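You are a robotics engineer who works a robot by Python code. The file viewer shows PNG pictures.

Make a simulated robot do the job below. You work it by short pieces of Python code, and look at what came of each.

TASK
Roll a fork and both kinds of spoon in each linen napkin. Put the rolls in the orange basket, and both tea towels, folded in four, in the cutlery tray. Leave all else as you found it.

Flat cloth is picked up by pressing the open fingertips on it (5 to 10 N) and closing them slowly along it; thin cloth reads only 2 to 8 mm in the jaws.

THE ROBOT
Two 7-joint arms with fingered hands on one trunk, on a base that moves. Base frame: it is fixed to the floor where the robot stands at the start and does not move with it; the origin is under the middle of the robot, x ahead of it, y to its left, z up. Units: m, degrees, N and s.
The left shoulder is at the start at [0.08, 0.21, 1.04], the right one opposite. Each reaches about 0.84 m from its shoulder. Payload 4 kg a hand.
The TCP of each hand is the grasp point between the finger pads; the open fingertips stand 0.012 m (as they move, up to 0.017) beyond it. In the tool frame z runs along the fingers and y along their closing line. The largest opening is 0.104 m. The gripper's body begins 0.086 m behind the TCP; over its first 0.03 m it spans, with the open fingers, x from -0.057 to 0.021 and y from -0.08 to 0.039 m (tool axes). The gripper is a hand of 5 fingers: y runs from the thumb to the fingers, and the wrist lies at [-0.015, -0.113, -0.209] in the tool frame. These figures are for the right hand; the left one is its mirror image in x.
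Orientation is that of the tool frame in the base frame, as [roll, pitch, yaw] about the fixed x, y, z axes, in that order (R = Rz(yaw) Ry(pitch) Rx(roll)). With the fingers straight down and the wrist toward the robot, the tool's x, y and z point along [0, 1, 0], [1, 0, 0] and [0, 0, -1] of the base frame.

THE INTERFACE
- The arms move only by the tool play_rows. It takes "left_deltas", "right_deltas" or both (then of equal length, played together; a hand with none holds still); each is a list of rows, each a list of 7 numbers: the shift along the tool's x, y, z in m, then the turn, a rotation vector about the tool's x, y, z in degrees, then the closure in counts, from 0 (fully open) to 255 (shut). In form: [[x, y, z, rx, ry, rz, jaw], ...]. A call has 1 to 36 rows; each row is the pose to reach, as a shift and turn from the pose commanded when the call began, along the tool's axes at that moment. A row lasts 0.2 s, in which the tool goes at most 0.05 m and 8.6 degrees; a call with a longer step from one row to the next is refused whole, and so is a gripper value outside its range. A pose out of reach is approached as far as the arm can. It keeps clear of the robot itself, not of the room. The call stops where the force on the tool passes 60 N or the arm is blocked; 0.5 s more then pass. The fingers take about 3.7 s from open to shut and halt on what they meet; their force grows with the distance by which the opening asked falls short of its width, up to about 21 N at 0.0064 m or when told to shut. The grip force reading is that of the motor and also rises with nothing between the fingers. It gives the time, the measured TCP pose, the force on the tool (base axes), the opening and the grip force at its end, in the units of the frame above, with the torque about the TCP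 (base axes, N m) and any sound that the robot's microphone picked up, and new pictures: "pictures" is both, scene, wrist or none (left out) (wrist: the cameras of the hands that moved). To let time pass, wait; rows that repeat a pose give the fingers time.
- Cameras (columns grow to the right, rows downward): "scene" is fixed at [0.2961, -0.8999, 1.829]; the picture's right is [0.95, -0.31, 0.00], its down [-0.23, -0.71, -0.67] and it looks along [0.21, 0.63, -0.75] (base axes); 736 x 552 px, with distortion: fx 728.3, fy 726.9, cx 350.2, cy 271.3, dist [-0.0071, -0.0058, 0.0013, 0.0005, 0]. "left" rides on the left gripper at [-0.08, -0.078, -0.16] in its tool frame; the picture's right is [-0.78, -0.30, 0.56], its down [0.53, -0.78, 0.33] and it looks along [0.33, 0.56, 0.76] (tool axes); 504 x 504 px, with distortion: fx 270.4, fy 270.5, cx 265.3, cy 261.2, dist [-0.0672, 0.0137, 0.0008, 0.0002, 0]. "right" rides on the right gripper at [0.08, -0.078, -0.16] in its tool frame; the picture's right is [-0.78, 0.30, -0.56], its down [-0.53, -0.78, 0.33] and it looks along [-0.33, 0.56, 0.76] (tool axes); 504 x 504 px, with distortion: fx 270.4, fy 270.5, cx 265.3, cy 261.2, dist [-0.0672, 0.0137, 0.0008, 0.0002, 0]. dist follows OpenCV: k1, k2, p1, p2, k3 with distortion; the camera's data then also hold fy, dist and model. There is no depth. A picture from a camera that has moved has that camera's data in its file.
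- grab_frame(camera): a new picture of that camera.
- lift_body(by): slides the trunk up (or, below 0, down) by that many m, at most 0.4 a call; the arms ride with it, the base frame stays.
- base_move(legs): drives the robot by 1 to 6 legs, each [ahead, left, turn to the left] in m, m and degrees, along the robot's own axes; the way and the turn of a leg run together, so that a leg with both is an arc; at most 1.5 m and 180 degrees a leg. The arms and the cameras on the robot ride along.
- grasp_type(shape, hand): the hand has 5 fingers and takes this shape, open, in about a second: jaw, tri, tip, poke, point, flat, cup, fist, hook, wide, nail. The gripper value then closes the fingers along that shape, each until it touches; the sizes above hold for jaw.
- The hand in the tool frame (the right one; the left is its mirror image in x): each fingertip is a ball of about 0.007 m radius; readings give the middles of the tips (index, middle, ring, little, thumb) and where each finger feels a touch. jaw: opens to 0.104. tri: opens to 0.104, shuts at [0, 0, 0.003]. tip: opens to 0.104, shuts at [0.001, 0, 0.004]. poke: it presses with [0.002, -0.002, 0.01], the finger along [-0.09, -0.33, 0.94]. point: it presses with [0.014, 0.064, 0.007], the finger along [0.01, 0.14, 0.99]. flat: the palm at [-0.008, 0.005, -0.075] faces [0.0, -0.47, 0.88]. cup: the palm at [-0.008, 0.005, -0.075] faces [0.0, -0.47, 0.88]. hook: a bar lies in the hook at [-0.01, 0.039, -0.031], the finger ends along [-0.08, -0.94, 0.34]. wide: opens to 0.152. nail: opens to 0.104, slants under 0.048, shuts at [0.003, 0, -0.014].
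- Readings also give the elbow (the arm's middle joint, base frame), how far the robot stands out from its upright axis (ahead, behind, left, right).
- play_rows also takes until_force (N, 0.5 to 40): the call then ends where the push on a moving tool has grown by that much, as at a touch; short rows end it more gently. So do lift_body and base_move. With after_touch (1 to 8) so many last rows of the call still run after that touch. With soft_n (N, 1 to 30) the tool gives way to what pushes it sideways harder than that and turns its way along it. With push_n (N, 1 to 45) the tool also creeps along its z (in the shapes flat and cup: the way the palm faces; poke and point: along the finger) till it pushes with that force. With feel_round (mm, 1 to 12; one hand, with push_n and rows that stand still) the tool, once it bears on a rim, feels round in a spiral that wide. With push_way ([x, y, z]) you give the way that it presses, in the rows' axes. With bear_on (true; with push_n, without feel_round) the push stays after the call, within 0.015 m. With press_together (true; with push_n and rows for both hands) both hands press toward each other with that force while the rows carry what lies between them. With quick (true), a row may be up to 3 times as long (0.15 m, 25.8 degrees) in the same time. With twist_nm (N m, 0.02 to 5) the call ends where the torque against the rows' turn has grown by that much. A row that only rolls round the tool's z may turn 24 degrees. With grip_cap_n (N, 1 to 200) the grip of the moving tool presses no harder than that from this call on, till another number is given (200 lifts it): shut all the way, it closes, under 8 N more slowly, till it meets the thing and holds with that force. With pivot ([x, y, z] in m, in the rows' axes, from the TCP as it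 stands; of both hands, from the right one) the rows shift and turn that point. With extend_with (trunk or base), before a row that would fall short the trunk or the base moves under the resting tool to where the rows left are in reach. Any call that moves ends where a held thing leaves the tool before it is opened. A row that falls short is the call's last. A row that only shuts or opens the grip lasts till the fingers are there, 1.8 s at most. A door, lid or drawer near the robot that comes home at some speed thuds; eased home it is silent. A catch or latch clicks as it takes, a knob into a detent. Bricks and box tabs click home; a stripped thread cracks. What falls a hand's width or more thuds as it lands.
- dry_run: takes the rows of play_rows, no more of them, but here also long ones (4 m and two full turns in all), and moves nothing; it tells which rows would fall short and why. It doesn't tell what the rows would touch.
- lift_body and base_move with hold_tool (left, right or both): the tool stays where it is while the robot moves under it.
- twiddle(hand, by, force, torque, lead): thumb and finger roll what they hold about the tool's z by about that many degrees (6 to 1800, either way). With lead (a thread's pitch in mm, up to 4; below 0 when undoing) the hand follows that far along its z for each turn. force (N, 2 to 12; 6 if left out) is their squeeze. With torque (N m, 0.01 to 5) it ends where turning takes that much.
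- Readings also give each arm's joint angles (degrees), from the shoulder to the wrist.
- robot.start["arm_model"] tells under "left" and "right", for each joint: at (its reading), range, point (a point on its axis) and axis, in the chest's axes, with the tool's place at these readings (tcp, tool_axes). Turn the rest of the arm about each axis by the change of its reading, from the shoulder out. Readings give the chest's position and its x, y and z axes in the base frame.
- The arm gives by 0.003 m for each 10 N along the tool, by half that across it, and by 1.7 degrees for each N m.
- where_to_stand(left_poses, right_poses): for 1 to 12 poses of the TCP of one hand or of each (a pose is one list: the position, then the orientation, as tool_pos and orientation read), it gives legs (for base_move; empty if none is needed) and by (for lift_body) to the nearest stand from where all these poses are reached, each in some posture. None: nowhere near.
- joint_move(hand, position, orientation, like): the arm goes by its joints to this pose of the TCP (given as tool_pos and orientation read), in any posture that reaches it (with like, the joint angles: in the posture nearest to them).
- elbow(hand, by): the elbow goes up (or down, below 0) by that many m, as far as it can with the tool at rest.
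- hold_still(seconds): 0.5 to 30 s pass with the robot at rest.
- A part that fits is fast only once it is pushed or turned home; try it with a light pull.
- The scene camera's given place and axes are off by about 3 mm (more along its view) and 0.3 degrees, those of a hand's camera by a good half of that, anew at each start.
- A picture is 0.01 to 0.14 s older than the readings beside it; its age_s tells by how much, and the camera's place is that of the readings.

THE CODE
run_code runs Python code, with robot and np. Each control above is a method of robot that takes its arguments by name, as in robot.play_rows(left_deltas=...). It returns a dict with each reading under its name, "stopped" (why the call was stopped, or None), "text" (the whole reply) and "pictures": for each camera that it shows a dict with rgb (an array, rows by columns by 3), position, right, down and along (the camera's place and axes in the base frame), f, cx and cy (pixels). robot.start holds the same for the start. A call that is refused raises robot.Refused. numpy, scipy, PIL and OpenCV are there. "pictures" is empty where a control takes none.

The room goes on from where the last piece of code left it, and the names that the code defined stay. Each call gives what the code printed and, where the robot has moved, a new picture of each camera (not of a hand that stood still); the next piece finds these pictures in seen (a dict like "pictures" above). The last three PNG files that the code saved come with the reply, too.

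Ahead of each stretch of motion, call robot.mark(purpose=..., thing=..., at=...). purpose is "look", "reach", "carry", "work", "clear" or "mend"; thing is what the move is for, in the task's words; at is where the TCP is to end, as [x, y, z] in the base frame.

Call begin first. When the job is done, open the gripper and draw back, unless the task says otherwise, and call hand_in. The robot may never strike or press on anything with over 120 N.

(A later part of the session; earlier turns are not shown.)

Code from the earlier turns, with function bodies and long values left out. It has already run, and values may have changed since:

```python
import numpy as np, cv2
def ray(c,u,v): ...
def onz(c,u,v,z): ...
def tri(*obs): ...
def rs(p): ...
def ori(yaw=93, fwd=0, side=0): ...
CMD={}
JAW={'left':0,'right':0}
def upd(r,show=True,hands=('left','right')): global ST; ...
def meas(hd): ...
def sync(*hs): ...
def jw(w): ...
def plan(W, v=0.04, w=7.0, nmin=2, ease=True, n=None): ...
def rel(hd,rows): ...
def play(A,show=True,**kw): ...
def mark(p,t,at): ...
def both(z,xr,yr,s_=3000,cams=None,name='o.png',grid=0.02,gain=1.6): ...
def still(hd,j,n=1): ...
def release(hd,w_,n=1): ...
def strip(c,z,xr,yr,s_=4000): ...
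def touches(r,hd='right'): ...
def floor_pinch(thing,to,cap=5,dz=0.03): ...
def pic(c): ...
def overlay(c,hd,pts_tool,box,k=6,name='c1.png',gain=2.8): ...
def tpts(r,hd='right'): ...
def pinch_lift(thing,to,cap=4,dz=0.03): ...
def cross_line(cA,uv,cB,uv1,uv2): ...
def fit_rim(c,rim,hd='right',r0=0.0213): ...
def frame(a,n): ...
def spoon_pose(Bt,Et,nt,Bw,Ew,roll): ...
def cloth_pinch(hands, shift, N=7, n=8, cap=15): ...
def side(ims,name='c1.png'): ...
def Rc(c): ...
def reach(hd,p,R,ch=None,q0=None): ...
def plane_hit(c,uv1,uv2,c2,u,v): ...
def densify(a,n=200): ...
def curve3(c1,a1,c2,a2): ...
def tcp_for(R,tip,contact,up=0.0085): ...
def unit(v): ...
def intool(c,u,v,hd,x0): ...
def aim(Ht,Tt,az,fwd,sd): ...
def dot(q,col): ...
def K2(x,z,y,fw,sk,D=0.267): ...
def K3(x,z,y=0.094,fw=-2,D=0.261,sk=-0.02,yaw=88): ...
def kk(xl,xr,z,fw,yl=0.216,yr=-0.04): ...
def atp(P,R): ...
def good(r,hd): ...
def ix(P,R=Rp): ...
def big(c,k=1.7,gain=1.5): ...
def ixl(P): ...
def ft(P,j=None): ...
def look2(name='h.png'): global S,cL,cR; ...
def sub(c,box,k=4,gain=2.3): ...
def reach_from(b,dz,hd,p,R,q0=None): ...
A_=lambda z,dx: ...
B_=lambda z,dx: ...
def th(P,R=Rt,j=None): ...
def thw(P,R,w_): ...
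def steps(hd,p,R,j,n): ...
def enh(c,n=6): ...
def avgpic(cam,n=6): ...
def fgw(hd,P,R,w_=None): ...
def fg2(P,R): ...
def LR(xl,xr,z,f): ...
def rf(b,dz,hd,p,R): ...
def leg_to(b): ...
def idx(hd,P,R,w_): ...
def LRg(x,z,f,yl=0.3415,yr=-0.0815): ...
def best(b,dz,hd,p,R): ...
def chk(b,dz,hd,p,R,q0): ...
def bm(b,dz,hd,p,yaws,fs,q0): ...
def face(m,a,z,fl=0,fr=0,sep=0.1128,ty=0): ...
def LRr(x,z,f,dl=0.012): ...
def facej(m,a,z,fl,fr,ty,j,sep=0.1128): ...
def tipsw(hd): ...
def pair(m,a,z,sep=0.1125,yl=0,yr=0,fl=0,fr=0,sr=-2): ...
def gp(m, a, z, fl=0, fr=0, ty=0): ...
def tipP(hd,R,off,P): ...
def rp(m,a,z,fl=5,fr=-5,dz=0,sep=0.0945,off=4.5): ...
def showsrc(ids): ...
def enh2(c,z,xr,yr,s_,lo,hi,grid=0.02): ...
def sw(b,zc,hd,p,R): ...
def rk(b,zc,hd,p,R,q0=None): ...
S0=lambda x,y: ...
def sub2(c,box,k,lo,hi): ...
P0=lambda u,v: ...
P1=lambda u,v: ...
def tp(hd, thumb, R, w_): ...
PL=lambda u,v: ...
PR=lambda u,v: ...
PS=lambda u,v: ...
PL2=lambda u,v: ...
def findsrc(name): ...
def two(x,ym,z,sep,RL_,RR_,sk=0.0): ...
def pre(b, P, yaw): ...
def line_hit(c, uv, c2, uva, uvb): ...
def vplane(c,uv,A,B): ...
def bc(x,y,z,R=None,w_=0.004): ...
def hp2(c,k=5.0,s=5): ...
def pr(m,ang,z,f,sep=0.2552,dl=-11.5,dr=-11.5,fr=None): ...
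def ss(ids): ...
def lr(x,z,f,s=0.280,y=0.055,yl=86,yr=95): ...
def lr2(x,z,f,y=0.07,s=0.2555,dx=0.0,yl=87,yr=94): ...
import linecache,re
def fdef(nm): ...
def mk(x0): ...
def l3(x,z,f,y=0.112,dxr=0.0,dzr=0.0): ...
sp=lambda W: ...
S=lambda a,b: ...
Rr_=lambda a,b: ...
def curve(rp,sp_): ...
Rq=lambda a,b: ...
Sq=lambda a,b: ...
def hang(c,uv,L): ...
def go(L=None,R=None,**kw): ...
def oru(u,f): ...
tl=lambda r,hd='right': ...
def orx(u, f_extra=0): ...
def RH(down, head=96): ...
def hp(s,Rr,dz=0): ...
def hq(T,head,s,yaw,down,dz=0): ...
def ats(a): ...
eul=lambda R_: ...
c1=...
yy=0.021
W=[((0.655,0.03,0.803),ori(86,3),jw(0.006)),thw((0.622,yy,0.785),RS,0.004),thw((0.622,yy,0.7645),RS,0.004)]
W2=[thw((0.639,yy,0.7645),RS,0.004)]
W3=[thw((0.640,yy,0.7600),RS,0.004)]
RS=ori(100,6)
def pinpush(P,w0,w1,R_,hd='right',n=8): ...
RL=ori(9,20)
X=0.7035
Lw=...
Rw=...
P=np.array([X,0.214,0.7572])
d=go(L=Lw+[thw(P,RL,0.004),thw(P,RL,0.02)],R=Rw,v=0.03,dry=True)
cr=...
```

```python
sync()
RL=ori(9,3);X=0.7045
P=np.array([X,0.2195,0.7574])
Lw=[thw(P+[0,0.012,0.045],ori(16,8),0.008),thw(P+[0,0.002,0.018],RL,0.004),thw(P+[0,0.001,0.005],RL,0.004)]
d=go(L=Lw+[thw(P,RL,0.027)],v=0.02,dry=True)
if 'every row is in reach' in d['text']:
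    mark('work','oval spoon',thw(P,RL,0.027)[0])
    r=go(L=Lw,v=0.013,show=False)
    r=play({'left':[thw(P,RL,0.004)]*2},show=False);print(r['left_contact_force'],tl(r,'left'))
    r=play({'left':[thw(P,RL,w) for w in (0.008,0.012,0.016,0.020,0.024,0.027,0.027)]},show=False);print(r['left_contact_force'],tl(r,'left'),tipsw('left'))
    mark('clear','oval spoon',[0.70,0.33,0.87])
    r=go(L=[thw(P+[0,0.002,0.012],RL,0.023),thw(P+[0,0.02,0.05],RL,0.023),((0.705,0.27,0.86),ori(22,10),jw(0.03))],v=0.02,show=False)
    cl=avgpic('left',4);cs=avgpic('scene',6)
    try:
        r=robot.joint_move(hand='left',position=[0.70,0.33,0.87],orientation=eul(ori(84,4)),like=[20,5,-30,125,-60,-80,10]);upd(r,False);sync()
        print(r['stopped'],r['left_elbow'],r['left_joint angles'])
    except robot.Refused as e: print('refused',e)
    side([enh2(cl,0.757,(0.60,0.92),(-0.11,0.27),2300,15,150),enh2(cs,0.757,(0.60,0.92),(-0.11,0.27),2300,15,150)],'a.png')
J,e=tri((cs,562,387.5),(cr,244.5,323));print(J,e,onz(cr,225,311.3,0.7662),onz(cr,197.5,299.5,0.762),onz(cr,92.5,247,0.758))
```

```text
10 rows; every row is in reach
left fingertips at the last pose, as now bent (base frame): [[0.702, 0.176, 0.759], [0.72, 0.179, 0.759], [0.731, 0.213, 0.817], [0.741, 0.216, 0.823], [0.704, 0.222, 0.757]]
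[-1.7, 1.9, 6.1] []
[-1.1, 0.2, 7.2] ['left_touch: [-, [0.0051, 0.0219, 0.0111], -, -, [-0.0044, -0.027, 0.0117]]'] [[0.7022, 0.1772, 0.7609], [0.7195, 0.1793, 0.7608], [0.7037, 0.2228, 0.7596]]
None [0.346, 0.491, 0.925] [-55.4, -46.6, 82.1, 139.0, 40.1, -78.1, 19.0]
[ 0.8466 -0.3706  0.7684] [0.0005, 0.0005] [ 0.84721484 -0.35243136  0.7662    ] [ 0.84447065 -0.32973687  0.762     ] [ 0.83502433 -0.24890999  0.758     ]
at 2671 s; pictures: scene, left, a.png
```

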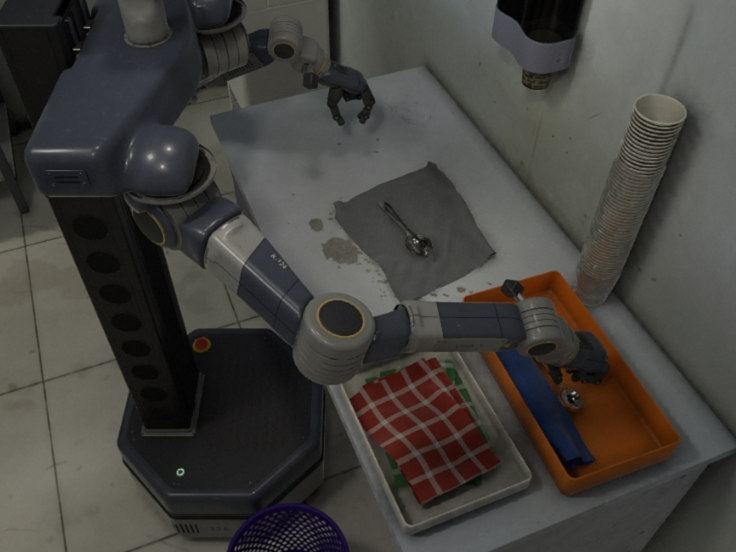

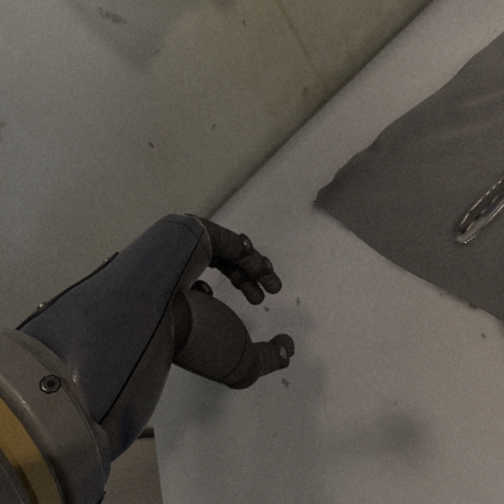

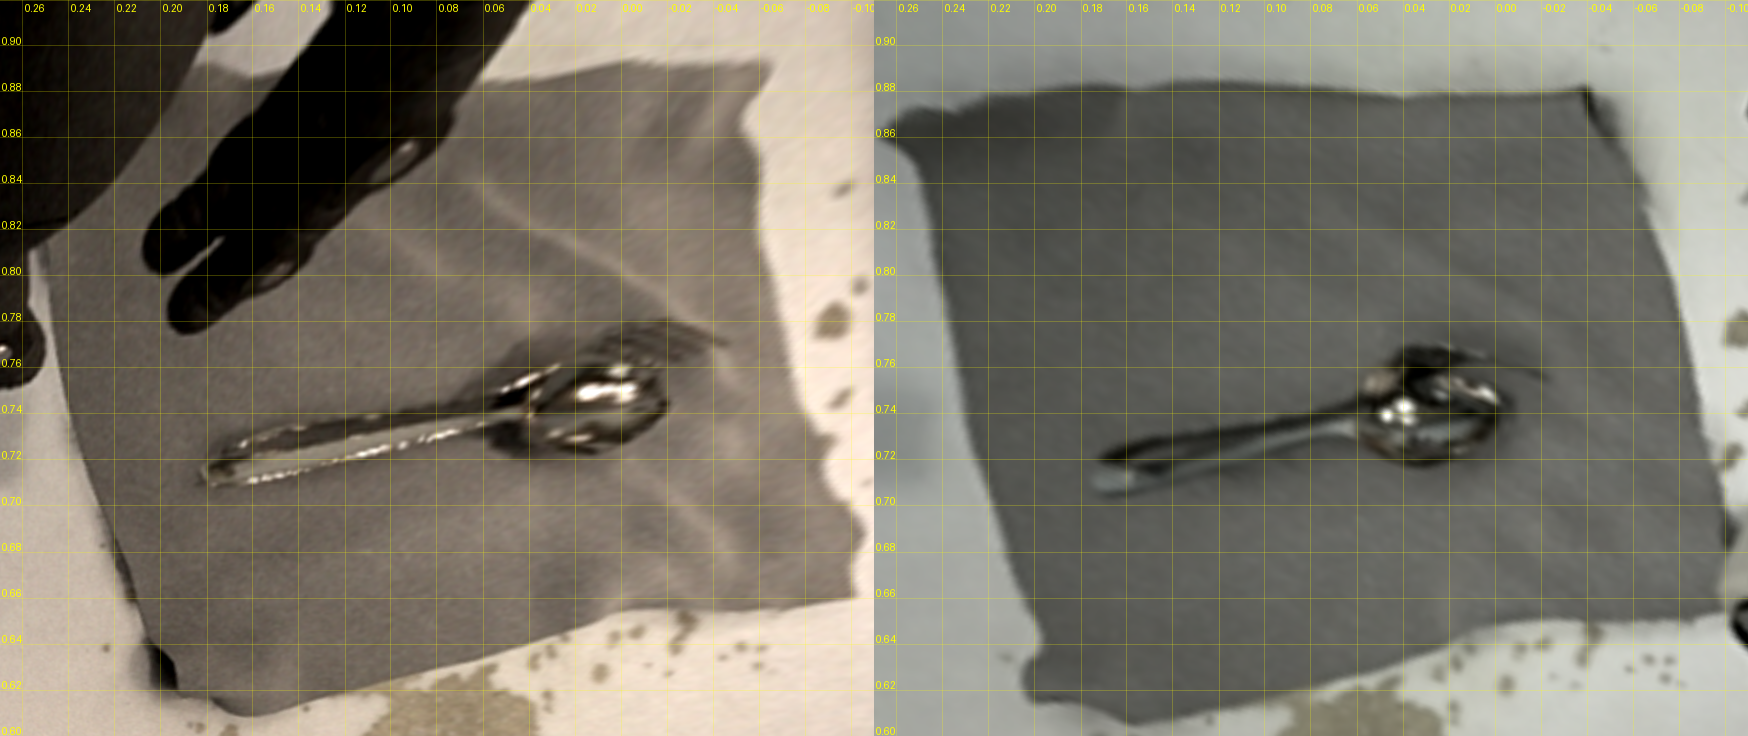

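```python
sync()
Rg=ori(93,-1,7);g=np.array([0.8475,-0.3538,0.7688])
R2=ori(95,-1,5);g2=np.array([0.7315,0.062,0.786])
W0=[(g+[0.001,0,0.014],Rg,jw(0.012)),(g+[0.0008,0,0],Rg,jw(0.012))]
W=[(g+[0,0.01,0.065],Rg,255),((0.825,-0.27,0.868),Rg,255),((0.765,-0.09,0.868),R2,255),((0.735,0.045,0.835),R2,255),(g2+[0,0,0.018],R2,255),(g2,R2,255)]
d=go(R=W0+W,v=0.03,dry=True)
if 'every row is in reach' in d['text']:
    mark('reach','round spoon',g)
    r=go(R=W0,v=0.007,show=False,grip_cap_n=9);print(r['right_contact_force'],tl(r))
    r=play({'right':[(g,Rg,j) for j in (240,255,255,255)]},grip_cap_n=9,show=False)
    print(r['right_fingertips'],tl(r))
    if touches(r)>=3:
        mark('carry','round spoon',g2)
        r=play({'right':[(g+[0.0008*i,0,0.006*i],Rg,255) for i in range(1,5)]},show=False);print(r['stopped'],r['right_fingertips'],tl(r))
        c1=pic('right')
        if touches(r)>=3 and not r['stopped']:
            r=go(R=W,v=0.03,show=False);print(r['stopped'],tl(r),r['right_tool_pos'])
            if not r['stopped']:
                c2=pic('right');mark('clear','round spoon',[0.74,-0.03,0.84])
                r=play({'right':[(g2,R2,jw(0.008)),(g2,R2,jw(0.016))]},show=False)
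                r=go(R=[(g2+[0,0.002,0.028],R2,jw(0.018)),((0.735,-0.03,0.845),ori(97,2),jw(0.02))],v=0.016,show=False)
    cr=avgpic('right',5)
    side([sub2(c1,(60,160,380,420),2,8,120),sub2(cr,(0,130,380,420),3,8,130)],'a.png')
```

```text
22 rows; every row is in reach
right fingertips at the last pose, as now bent (base frame): [[0.747, 0.072, 0.782], [0.747, 0.055, 0.781], [0.729, 0.032, 0.839], [0.729, 0.021, 0.844], [0.717, 0.061, 0.783]]
[-1.3, 1.9, -0.7] []
[[0.0079, 0.0055, 0.0032], [-0.0082, 0.0036, 0.0028], [-0.0255, -0.0076, -0.0556], [-0.0361, -0.008, -0.0618], [-0.0006, -0.0072, 0.0017]] ['right_touch: [[0.0082, 0.0012, -0.0022], [-0.0083, 0.001, -0.0003], -, -, [0.0013, -0.0032, -0.0029]]']
None [[0.0086, 0.0042, 0.0039], [-0.0083, 0.0028, 0.0035], [-0.0244, -0.0061, -0.063], [-0.0368, -0.0054, -0.07], [0.0017, -0.005, 0.0023]] []
at 2677 s; pictures: scene, right, a.png
```

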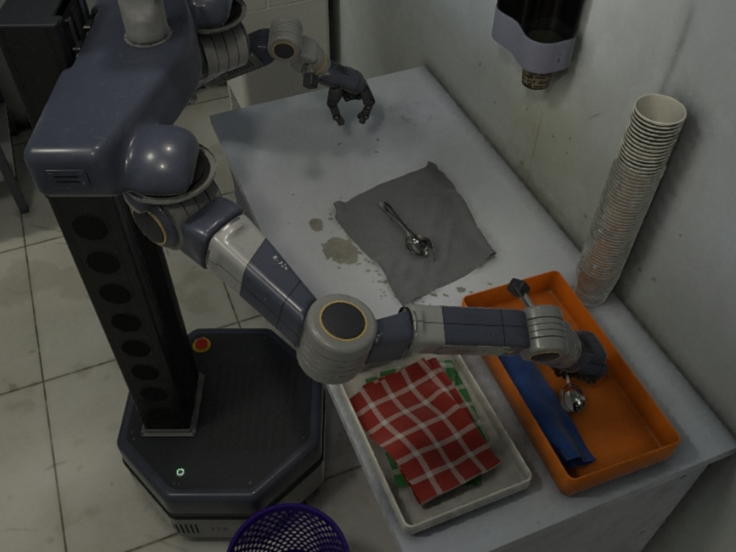

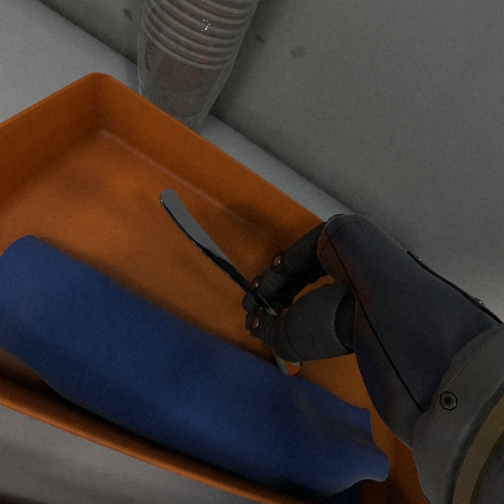

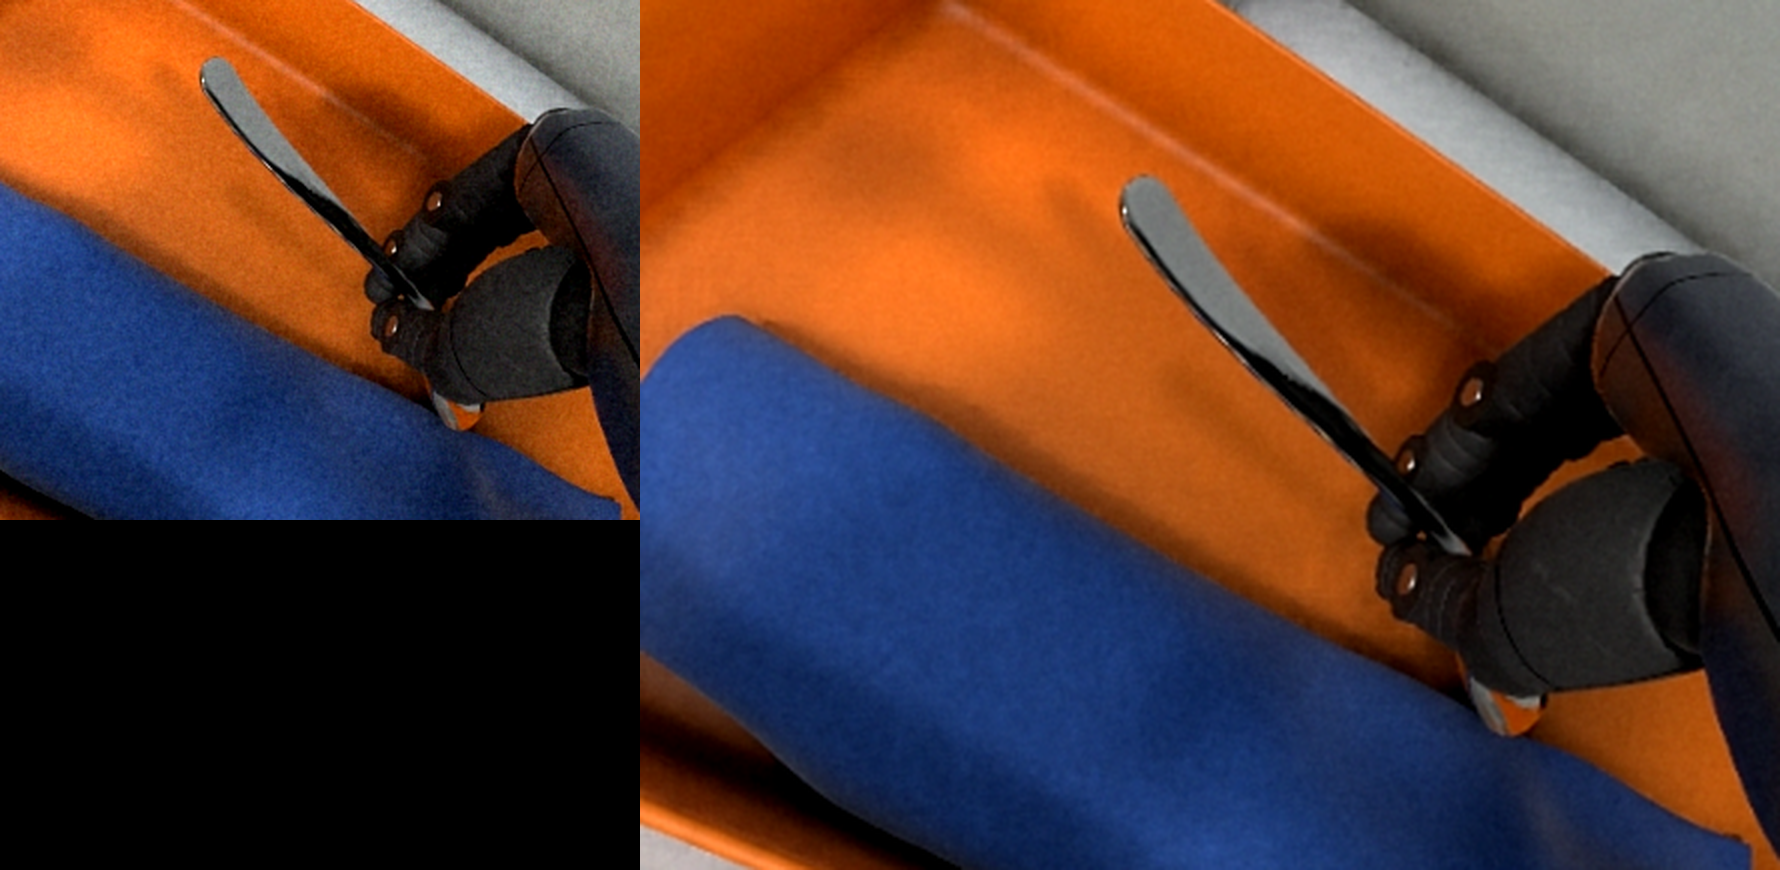

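```python
import ast
def tz(r,hd='right'):
    t=tl(r,hd)
    if not t:return []
    return [v[2] for v in ast.literal_eval(re.sub(r'(?<=[\[ ])-(?=[,\]])','None',t[0].split(':',1)[1].strip())) if v]
sync('right');p,R=CMD['right']
Rg=ori(93,-1,5);g=np.array([0.8500,-0.3545,0.7688])
mark('mend','round spoon',g)
r=go(R=[(g+[0,0,0.008],Rg,255),(g+[0,0,-0.001],Rg,255)],v=0.006,show=False)
z=0.7712;held=False
for k in range(3):
    q=np.array([g[0],g[1],z]);p,R=CMD['right']
    r=play({'right':[(p,Rg,jw(0.008)),(p,Rg,jw(0.013)),(q,Rg,jw(0.013)),(q,Rg,jw(0.013))]},show=False)
    r=play({'right':[(q,Rg,j) for j in (238,255,255,255)]},grip_cap_n=8,show=False)
    t=tz(r);print(round(z,4),r['right_fingertips'][0],r['right_fingertips'][4],tl(r))
    if len(t)>=3 and 0.0012<np.mean(t)<0.0046: held=True;break
    if len(t)>=2 and np.mean(t)>=0.0046: z-=0.001
    elif len(t)>=1 and np.mean(t)<=0.0012: z+=0.0013
    else: break
if held:
    mark('carry','round spoon',g2)
    r=play({'right':[(q+[0.0008*i,0,0.006*i],Rg,255) for i in range(1,5)]},show=False);t=tz(r);print(r['stopped'],tl(r))
    c1=pic('right')
    if len(t)>=3 and 0<np.mean(t)<0.0055 and not r['stopped']:
        r=go(R=W,v=0.03,show=False);print(r['stopped'],tl(r),r['right_tool_pos'])
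        if not r['stopped']:
            c2=pic('right');mark('clear','round spoon',[0.74,-0.03,0.84])
            r=play({'right':[(g2,R2,jw(0.008)),(g2,R2,jw(0.016))]},show=False)
            r=go(R=[(g2+[0,0.002,0.028],R2,jw(0.018)),((0.735,-0.03,0.845),ori(97,2),jw(0.02))],v=0.016,show=False)
cr=avgpic('right',5)
side([sub2(c1,(60,160,380,420),2,8,120),sub2(cr,(0,130,380,420),3,8,130)],'a.png')
```

```text
0.7712 [0.0079, 0.0058, 0.0033] [0.0014, -0.0044, 0.0007] []
at 2683 s; pictures: scene, right, a.png
```

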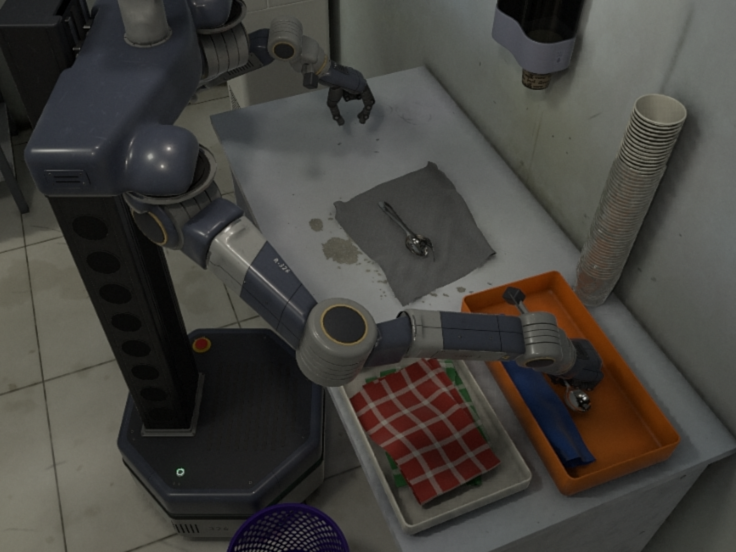

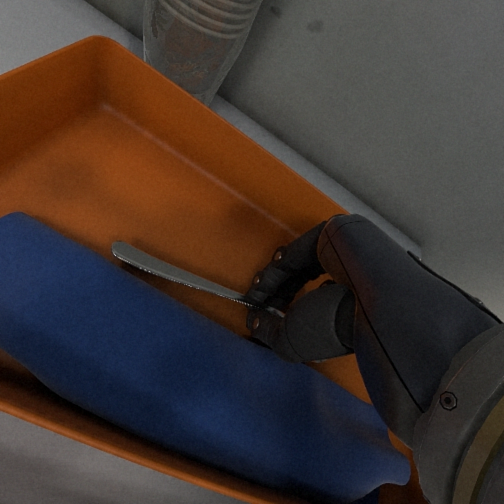

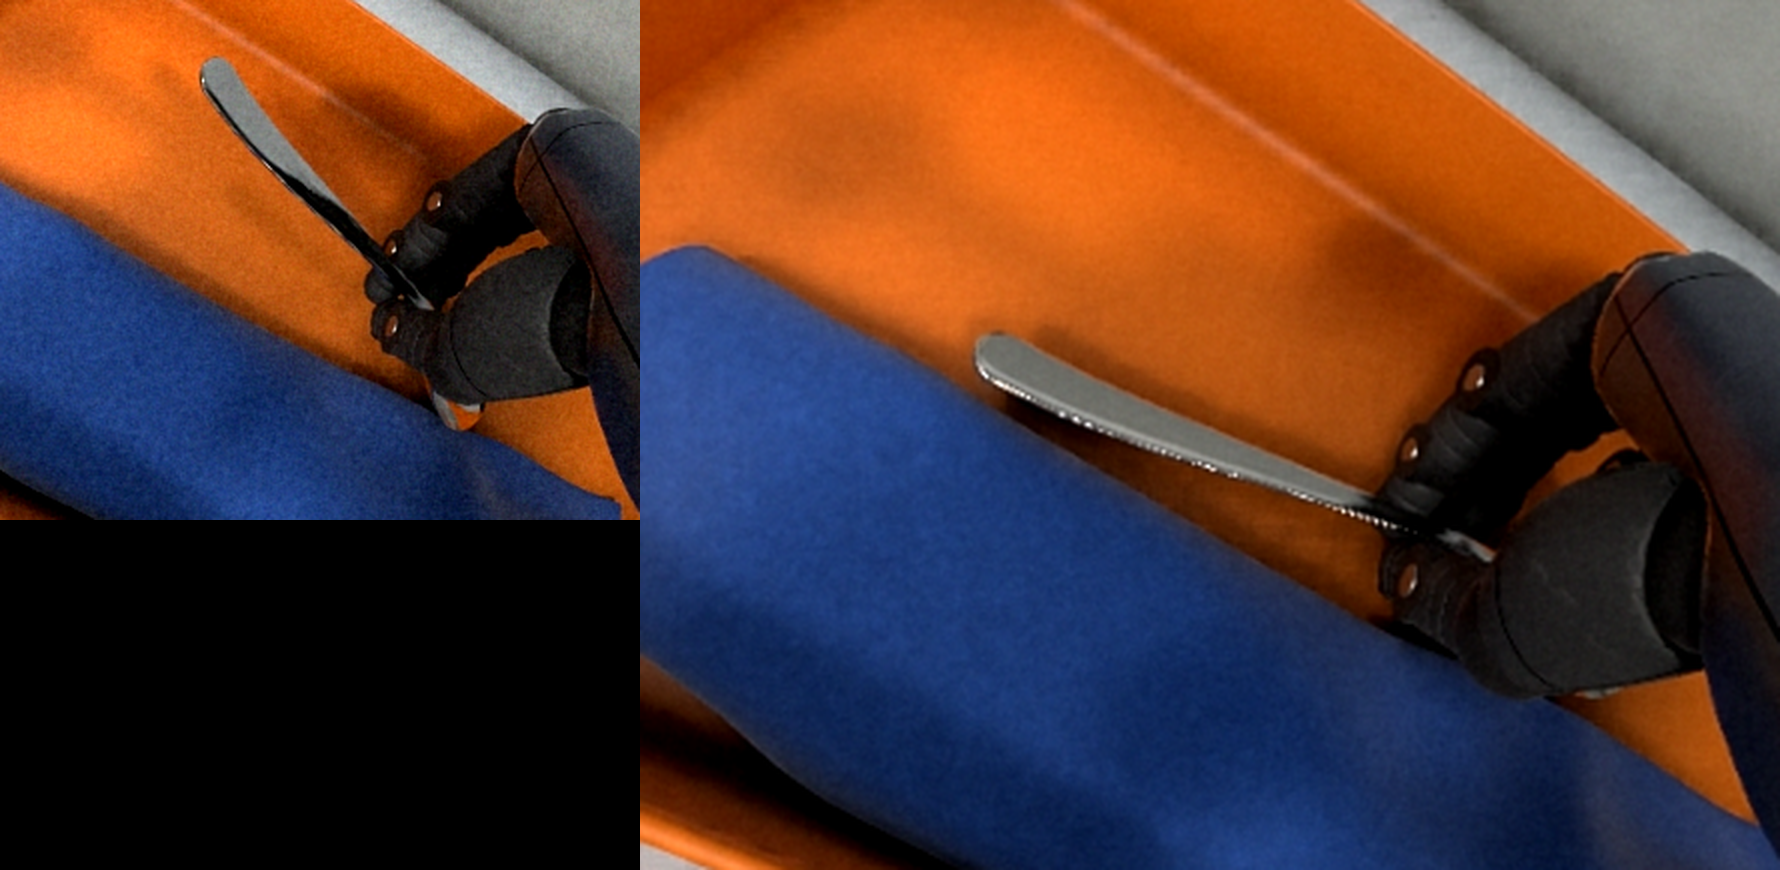

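```python
sync('right')
Rg=ori(97,-3,5);held=False;ims=[]
mark('mend','round spoon',[0.851,-0.3555,0.7735])
z=0.7735
for k in range(2):
    q=np.array([0.8515,-0.3555,z]);p,R=CMD['right']
    r=play({'right':[(p,Rg,jw(0.008)),(p,Rg,jw(0.015)),(q,Rg,jw(0.015)),(q,Rg,jw(0.015))]},show=False)
    ims.append(sub2(avgpic('right',2),(150,250,330,370),3,8,110))
    r=play({'right':[(q,Rg,j) for j in (232,245,255,255)]},grip_cap_n=8,show=False)
    t=tz(r);print(round(z,4),r['right_fingertips'][0],r['right_fingertips'][4],tl(r))
    ims.append(sub2(avgpic('right',2),(150,250,330,370),3,8,110))
    if len(t)>=3 and 0.001<np.mean(t)<0.0048: held=True;break
    if len(t)>=2 and np.mean(t)>=0.0048: z-=0.0011
    elif len(t)>=1 and np.mean(t)<=0.001: z+=0.0015
    else: break
if held:
    mark('carry','round spoon',g2)
    r=play({'right':[(q+[0.0008*i,0,0.006*i],Rg,255) for i in range(1,5)]},show=False);t=tz(r);print(r['stopped'],tl(r))
    if len(t)>=3 and 0<np.mean(t)<0.0055 and not r['stopped']:
        R2=ori(97,-3,3);g2=np.array([0.7315,0.062,0.788])
        W=[(q+[0.003,0.01,0.06],Rg,255),((0.825,-0.27,0.868),Rg,255),((0.765,-0.09,0.868),R2,255),((0.735,0.045,0.835),R2,255),(g2+[0,0,0.018],R2,255),(g2,R2,255)]
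        r=go(R=W,v=0.03,show=False);print(r['stopped'],tl(r),r['right_tool_pos'])
        if not r['stopped']:
            mark('clear','round spoon',[0.74,-0.03,0.84])
            r=play({'right':[(g2,R2,jw(0.008)),(g2,R2,jw(0.016))]},show=False)
            r=go(R=[(g2+[0,0.002,0.028],R2,jw(0.018)),((0.735,-0.03,0.845),ori(97,2),jw(0.02))],v=0.016,show=False)
cr=avgpic('right',4)
side(ims[:2],'a.png');side(ims[2:]+[sub2(cr,(0,130,380,420),2,8,130)],'b.png')
```

```text
0.7735 [0.0079, 0.0089, 0.0035] [0.0, -0.0075, 0.0023] ['right_touch: [[0.0064, 0.0036, 0.0051], [-0.0099, 0.0049, 0.0035], -, -, [-0.0002, -0.0016, 0.0036]]']
stopped in row 4 (right hand): the held thing left the tool; the commanded pose is now the measured one []
at 2688 s; pictures: scene, right, a.png, b.png
```

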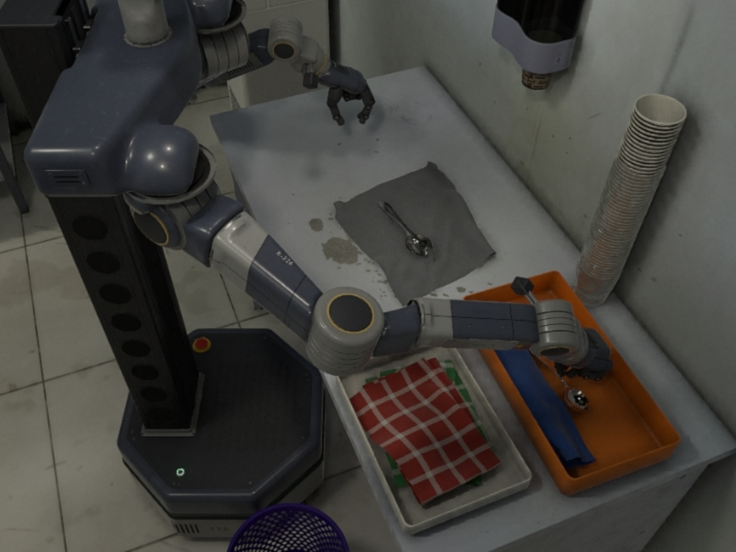

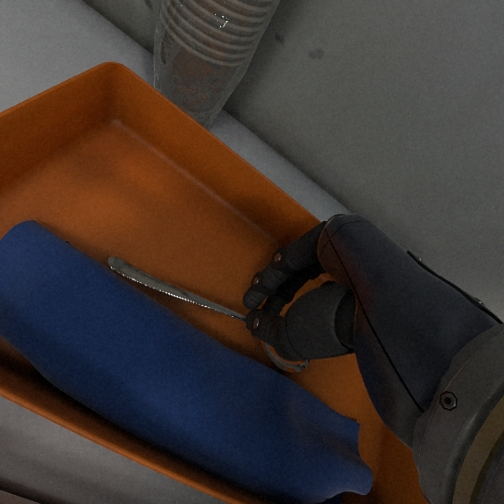

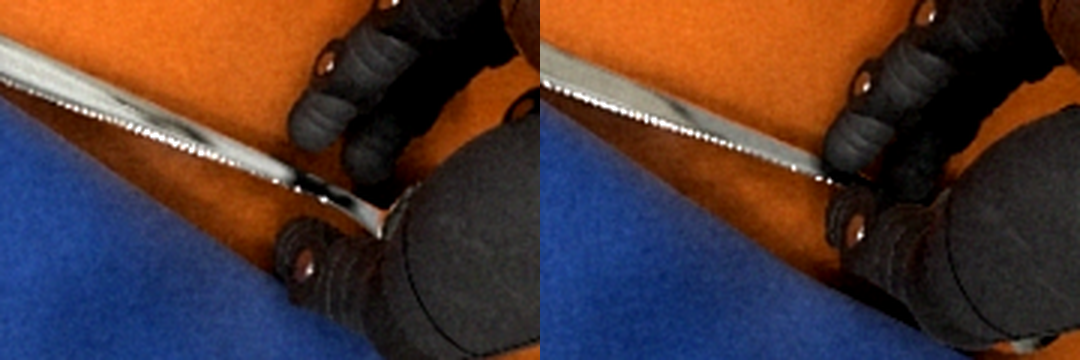

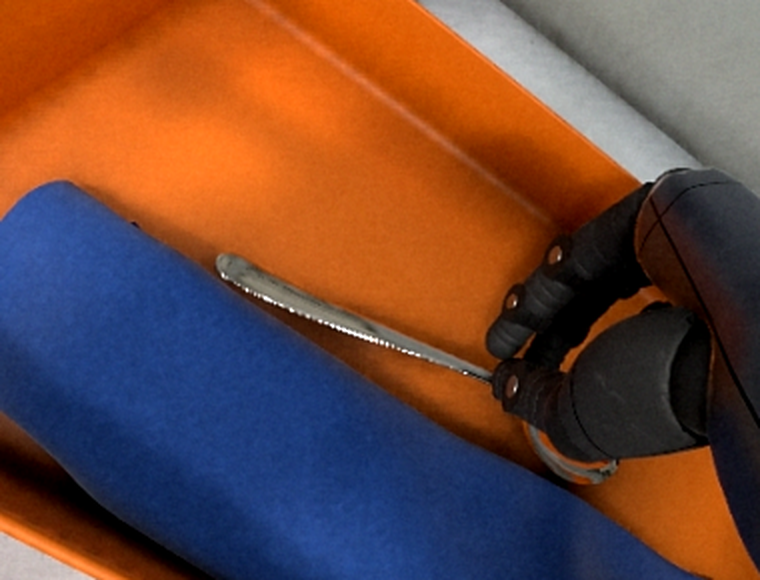

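```python
sync('right');p,R=CMD['right']
mark('mend','round spoon',[0.853,-0.365,0.79])
Rg=ori(98,0,0)
r=go(R=[((0.852,-0.362,0.862),Rg,jw(0.03))],v=0.025,show=False)
r=robot.grasp_type(shape='tip',hand='right');upd(r,False);JAW['right']=0;sync('right')
r=go(R=[((0.853,-0.368,0.85),Rg,jw(0.02))],v=0.01,hold=7,show=False)
print(r['right_opening'] if 'right_opening' in r else '',r['right_fingertips'])
r=go(R=[((0.856,-0.385,0.795),Rg,jw(0.02))],v=0.018,show=False)
print(r['right_fingertips'])
cr=avgpic('right',6);cs=avgpic('scene',8)
side([sub2(cr,(60,180,380,420),4,8,120),sub2(cs,(515,320,625,430),6,15,170)],'a.png')
```

```text
[[0.0002, 0.0172, 0.0041], [-0.009, -0.0036, -0.0469], [-0.025, -0.0069, -0.0552], [-0.0357, -0.0078, -0.0605], [-0.0001, -0.0178, 0.0032]]
[[0.0002, 0.0172, 0.0041], [-0.009, -0.0036, -0.0469], [-0.025, -0.0069, -0.0552], [-0.0357, -0.0078, -0.0605], [-0.0001, -0.0178, 0.0032]]
at 2697 s; pictures: scene, right, a.png
```

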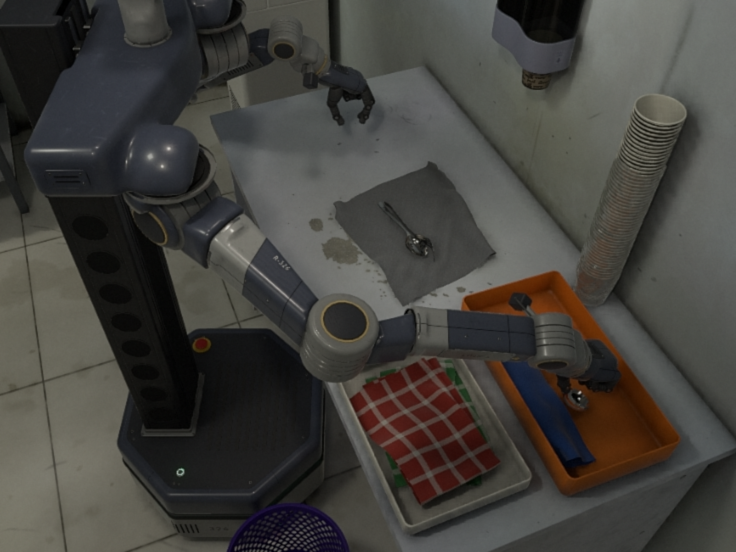

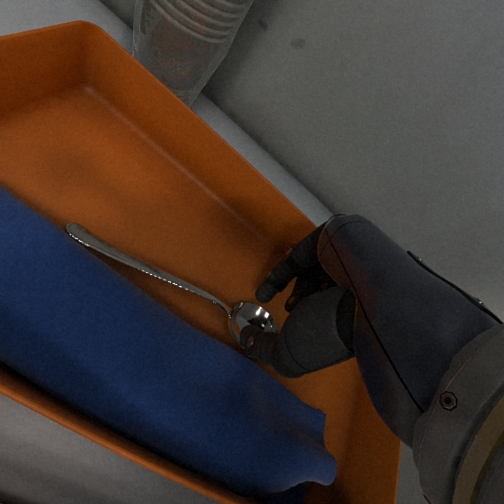

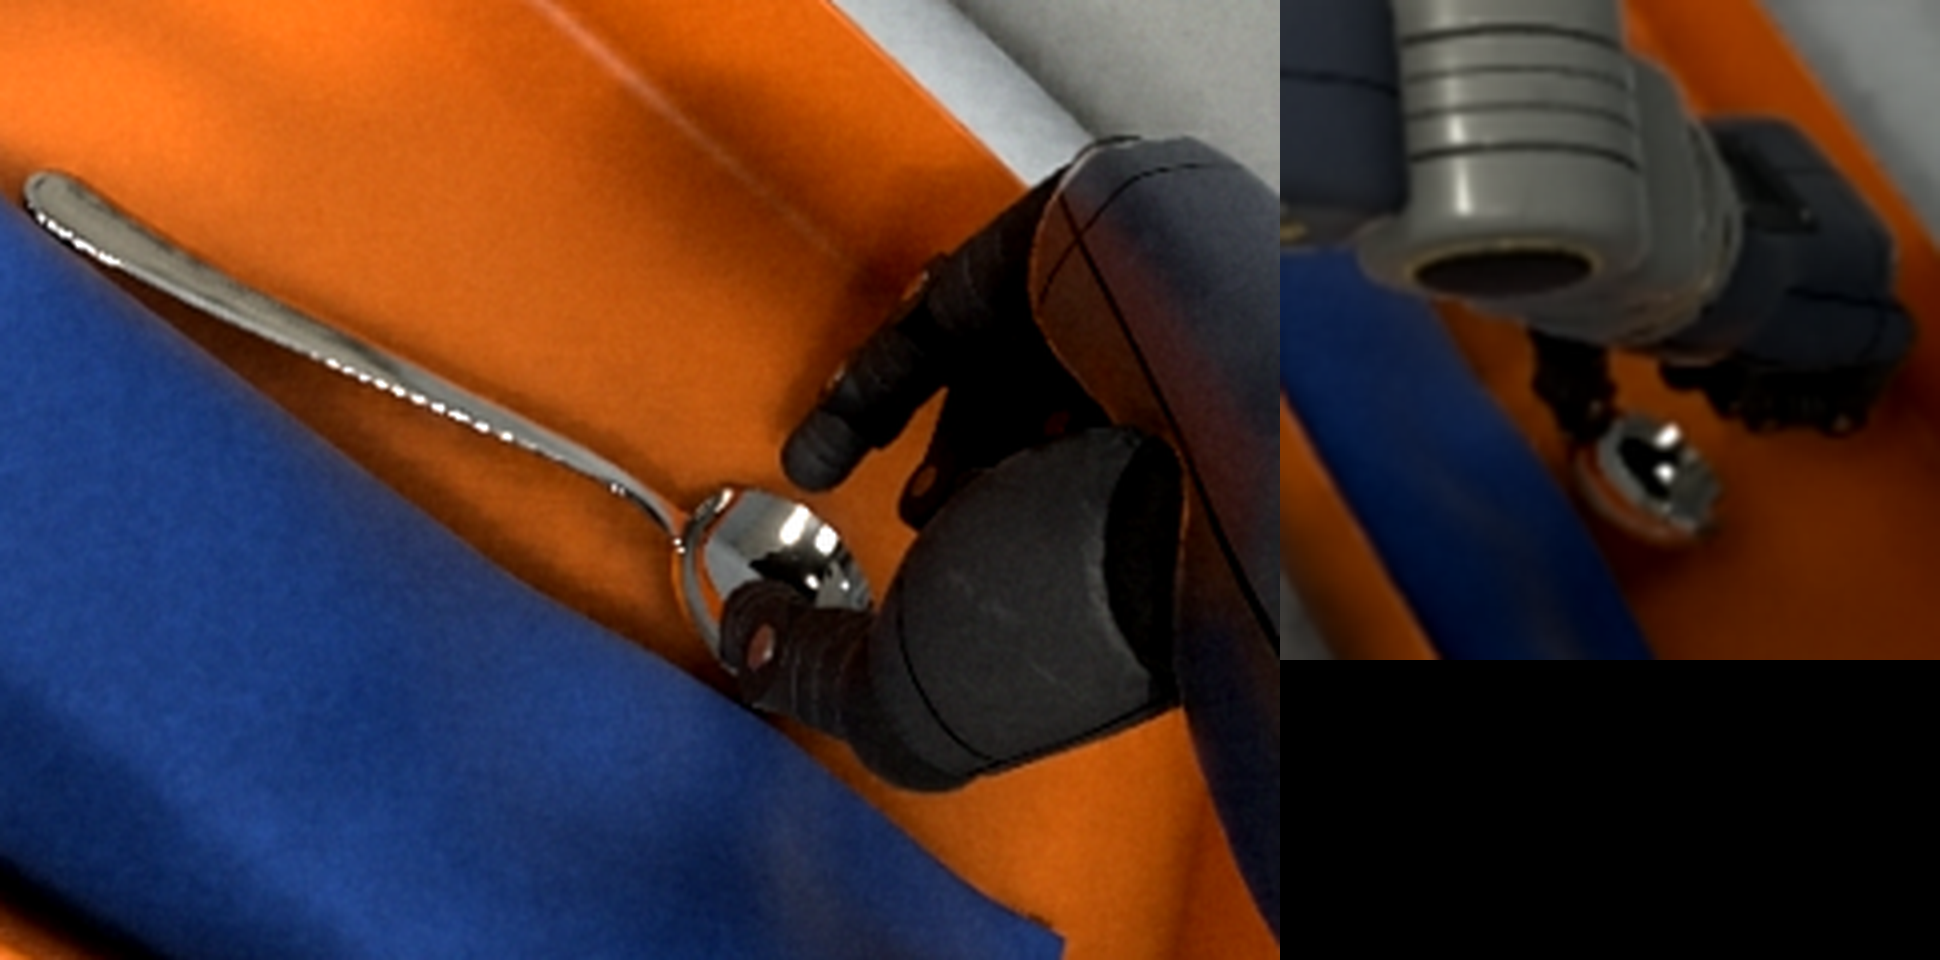

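```python
sync('right')
J=onz(cr,230.75,311.25,0.768);N=onz(cr,213.75,298.75,0.769);E=onz(cr,71.25,228.75,0.758);print(J,N,E)
u=(E-J)*[1,1,0];u/=np.linalg.norm(u);yaw=np.degrees(np.arctan2(u[1],u[0]));print(yaw)
g=J+u*0.0065;g[2]=0.7668;Rg=ori(yaw,-1,0)
mark('mend','round spoon',g)
r=go(R=[(g+[0,0,0.016],Rg,jw(0.013)),(g,Rg,jw(0.013))],v=0.008,show=False);print(r['right_contact_force'],tl(r))
r=play({'right':[(g,Rg,j) for j in (236,250,255,255)]},grip_cap_n=8,show=False);print(r['right_fingertips'],tl(r))
mark('carry','round spoon',[0.733,0.052,0.785])
r=play({'right':[(g+[0.0006*i,0,0.004*i],Rg,255) for i in range(1,11)]},show=False);print(r['stopped'],r['right_fingertips'],tl(r))
cr=avgpic('right',5);cs=avgpic('scene',5)
side([sub2(cr,(60,140,380,420),3,8,120),sub2(cs,(515,320,625,430),6,15,170)],'a.png')
```

```text
[ 0.85460221 -0.37473834  0.768     ] [ 0.85362859 -0.35776036  0.769     ] [ 0.83414437 -0.25208184  0.758     ]
99.46918206528389
[-0.6, 2.3, -0.7] []
[[0.0013, 0.0057, 0.0028], [-0.0076, -0.004, -0.0501], [-0.0244, -0.0068, -0.057], [-0.0358, -0.008, -0.0641], [0.0001, -0.0058, 0.0024]] []
None [[0.0019, 0.005, 0.0029], [-0.0073, -0.0024, -0.0551], [-0.0258, -0.0043, -0.0615], [-0.0369, -0.006, -0.068], [0.0001, -0.0058, 0.0024]] []
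at 2704 s; pictures: scene, right, a.png
```

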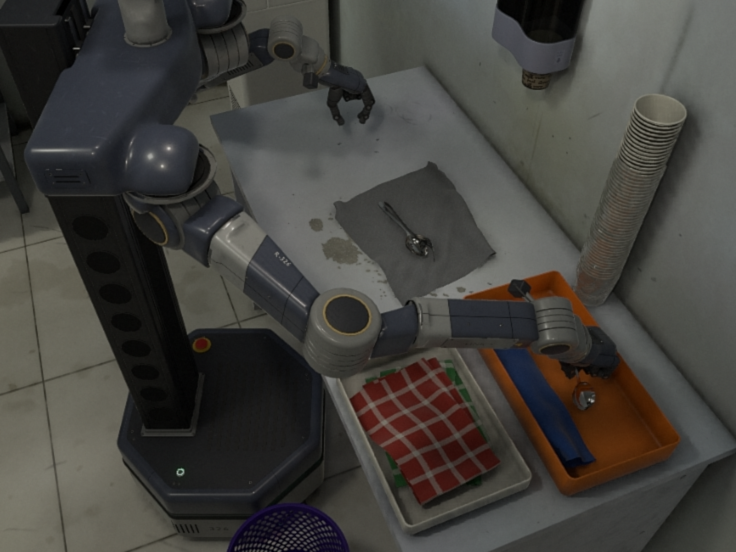

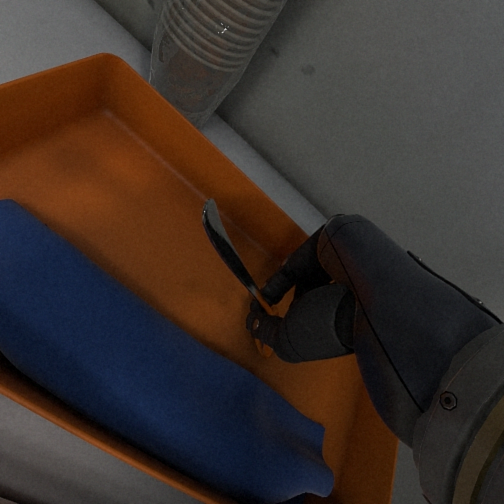

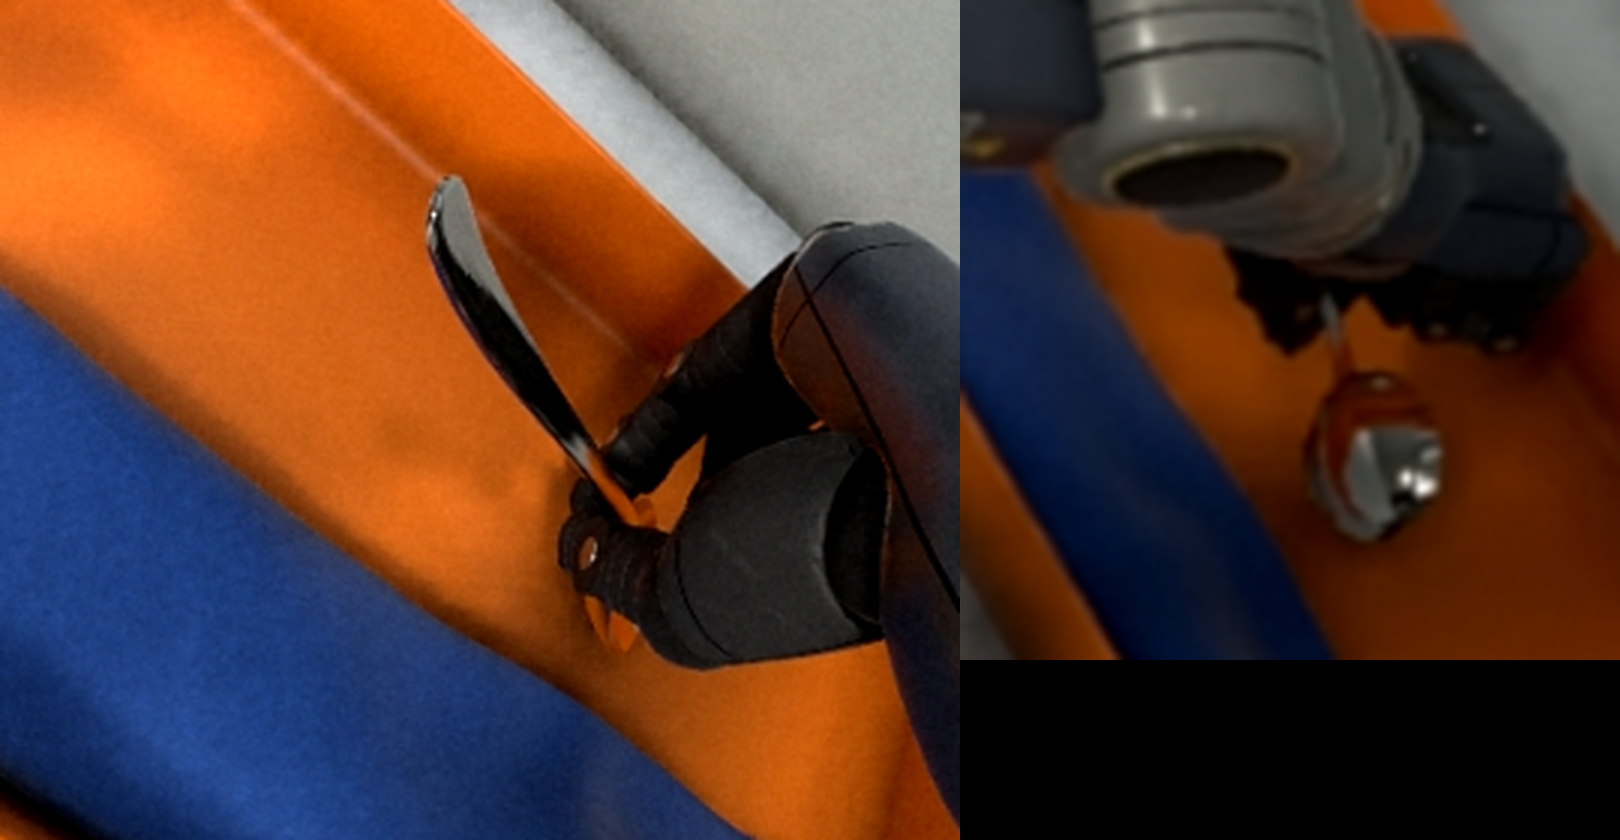

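```python
sync()
T=onz(cs,582.5,410,0.7555);o,d_=ray(cr,210,204);ts=np.linspace(0.05,0.3,1000);Pp=o+ts[:,None]*d_
er=np.linalg.norm(Pp-T,axis=1)-0.172;c_=[Pp[k] for k in range(999) if er[k]*er[k+1]<0];print(T,c_,CMD['right'][0])
E=c_[0];q=CMD['right'][0]+[0,0,0.005];ua=(E-q)/np.linalg.norm(E-q);print(E,ua,np.linalg.norm(E-q))
RA=orx(ua,0);print(eul(RA))
pre_=(E+ua*0.04,RA,jw(0.026));grip=(E-ua*0.02,RA,jw(0.026))
ok=0.4<ua[2]<0.9 and 0.83<E[2]<0.92
mark('reach','round spoon',pre_[0])
if ok:
    r=robot.grasp_type(shape='tip',hand='left');upd(r,False);JAW['left']=0;sync('left')
    mid=(np.array([0.80,-0.04,0.96]),RA,jw(0.03))
    Lw=[((0.76,0.22,0.91),ori(58,14),jw(0.05)),((0.79,0.08,0.945),ori(28,28),jw(0.035)),mid,pre_]
    d=go(L=Lw+[grip],v=0.04,dry=True)
    if 'every row is in reach' in d['text']:
        r=go(L=Lw,v=0.03,show=False);print(r['stopped'],r['left_elbow'],r['left_joint angles'])
        cr=avgpic('right',5);cl=avgpic('left',5)
        side([sub2(cr,(60,80,380,380),3,8,120),sub2(cl,(180,180,420,420),4,8,130)],'a.png')
```

```text
[ 0.86356117 -0.4145172   0.7555    ] [array([ 0.84228437, -0.29681088,  0.87914008])] [ 0.8597 -0.3687  0.8068]
[ 0.84228437 -0.29681088  0.87914008] [-0.17410374  0.71867432  0.67319767] 0.10003017848943825
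[132.3143449713539, 0.0, 13.617932833992004]
25 rows; left hand would fall short: row 13, 14, 15, 16, 17, 18, 19, 20, 21, 22, 23, 24, 25 (row 13: joint 1, 2 at its end (1 is at the shoulder); short by 0.016 m and 3.0 degrees; another posture of the arm reaches the last pose; with extend_with the robot looks for a place from which the rows are in reach)
left fingertips at the last pose, as now bent (base frame): [[0.855, -0.351, 0.907], [0.847, -0.274, 0.892], [0.86, -0.26, 0.899], [0.869, -0.252, 0.902], [0.837, -0.274, 0.821]]
at 2705 s; pictures: scene, left
```

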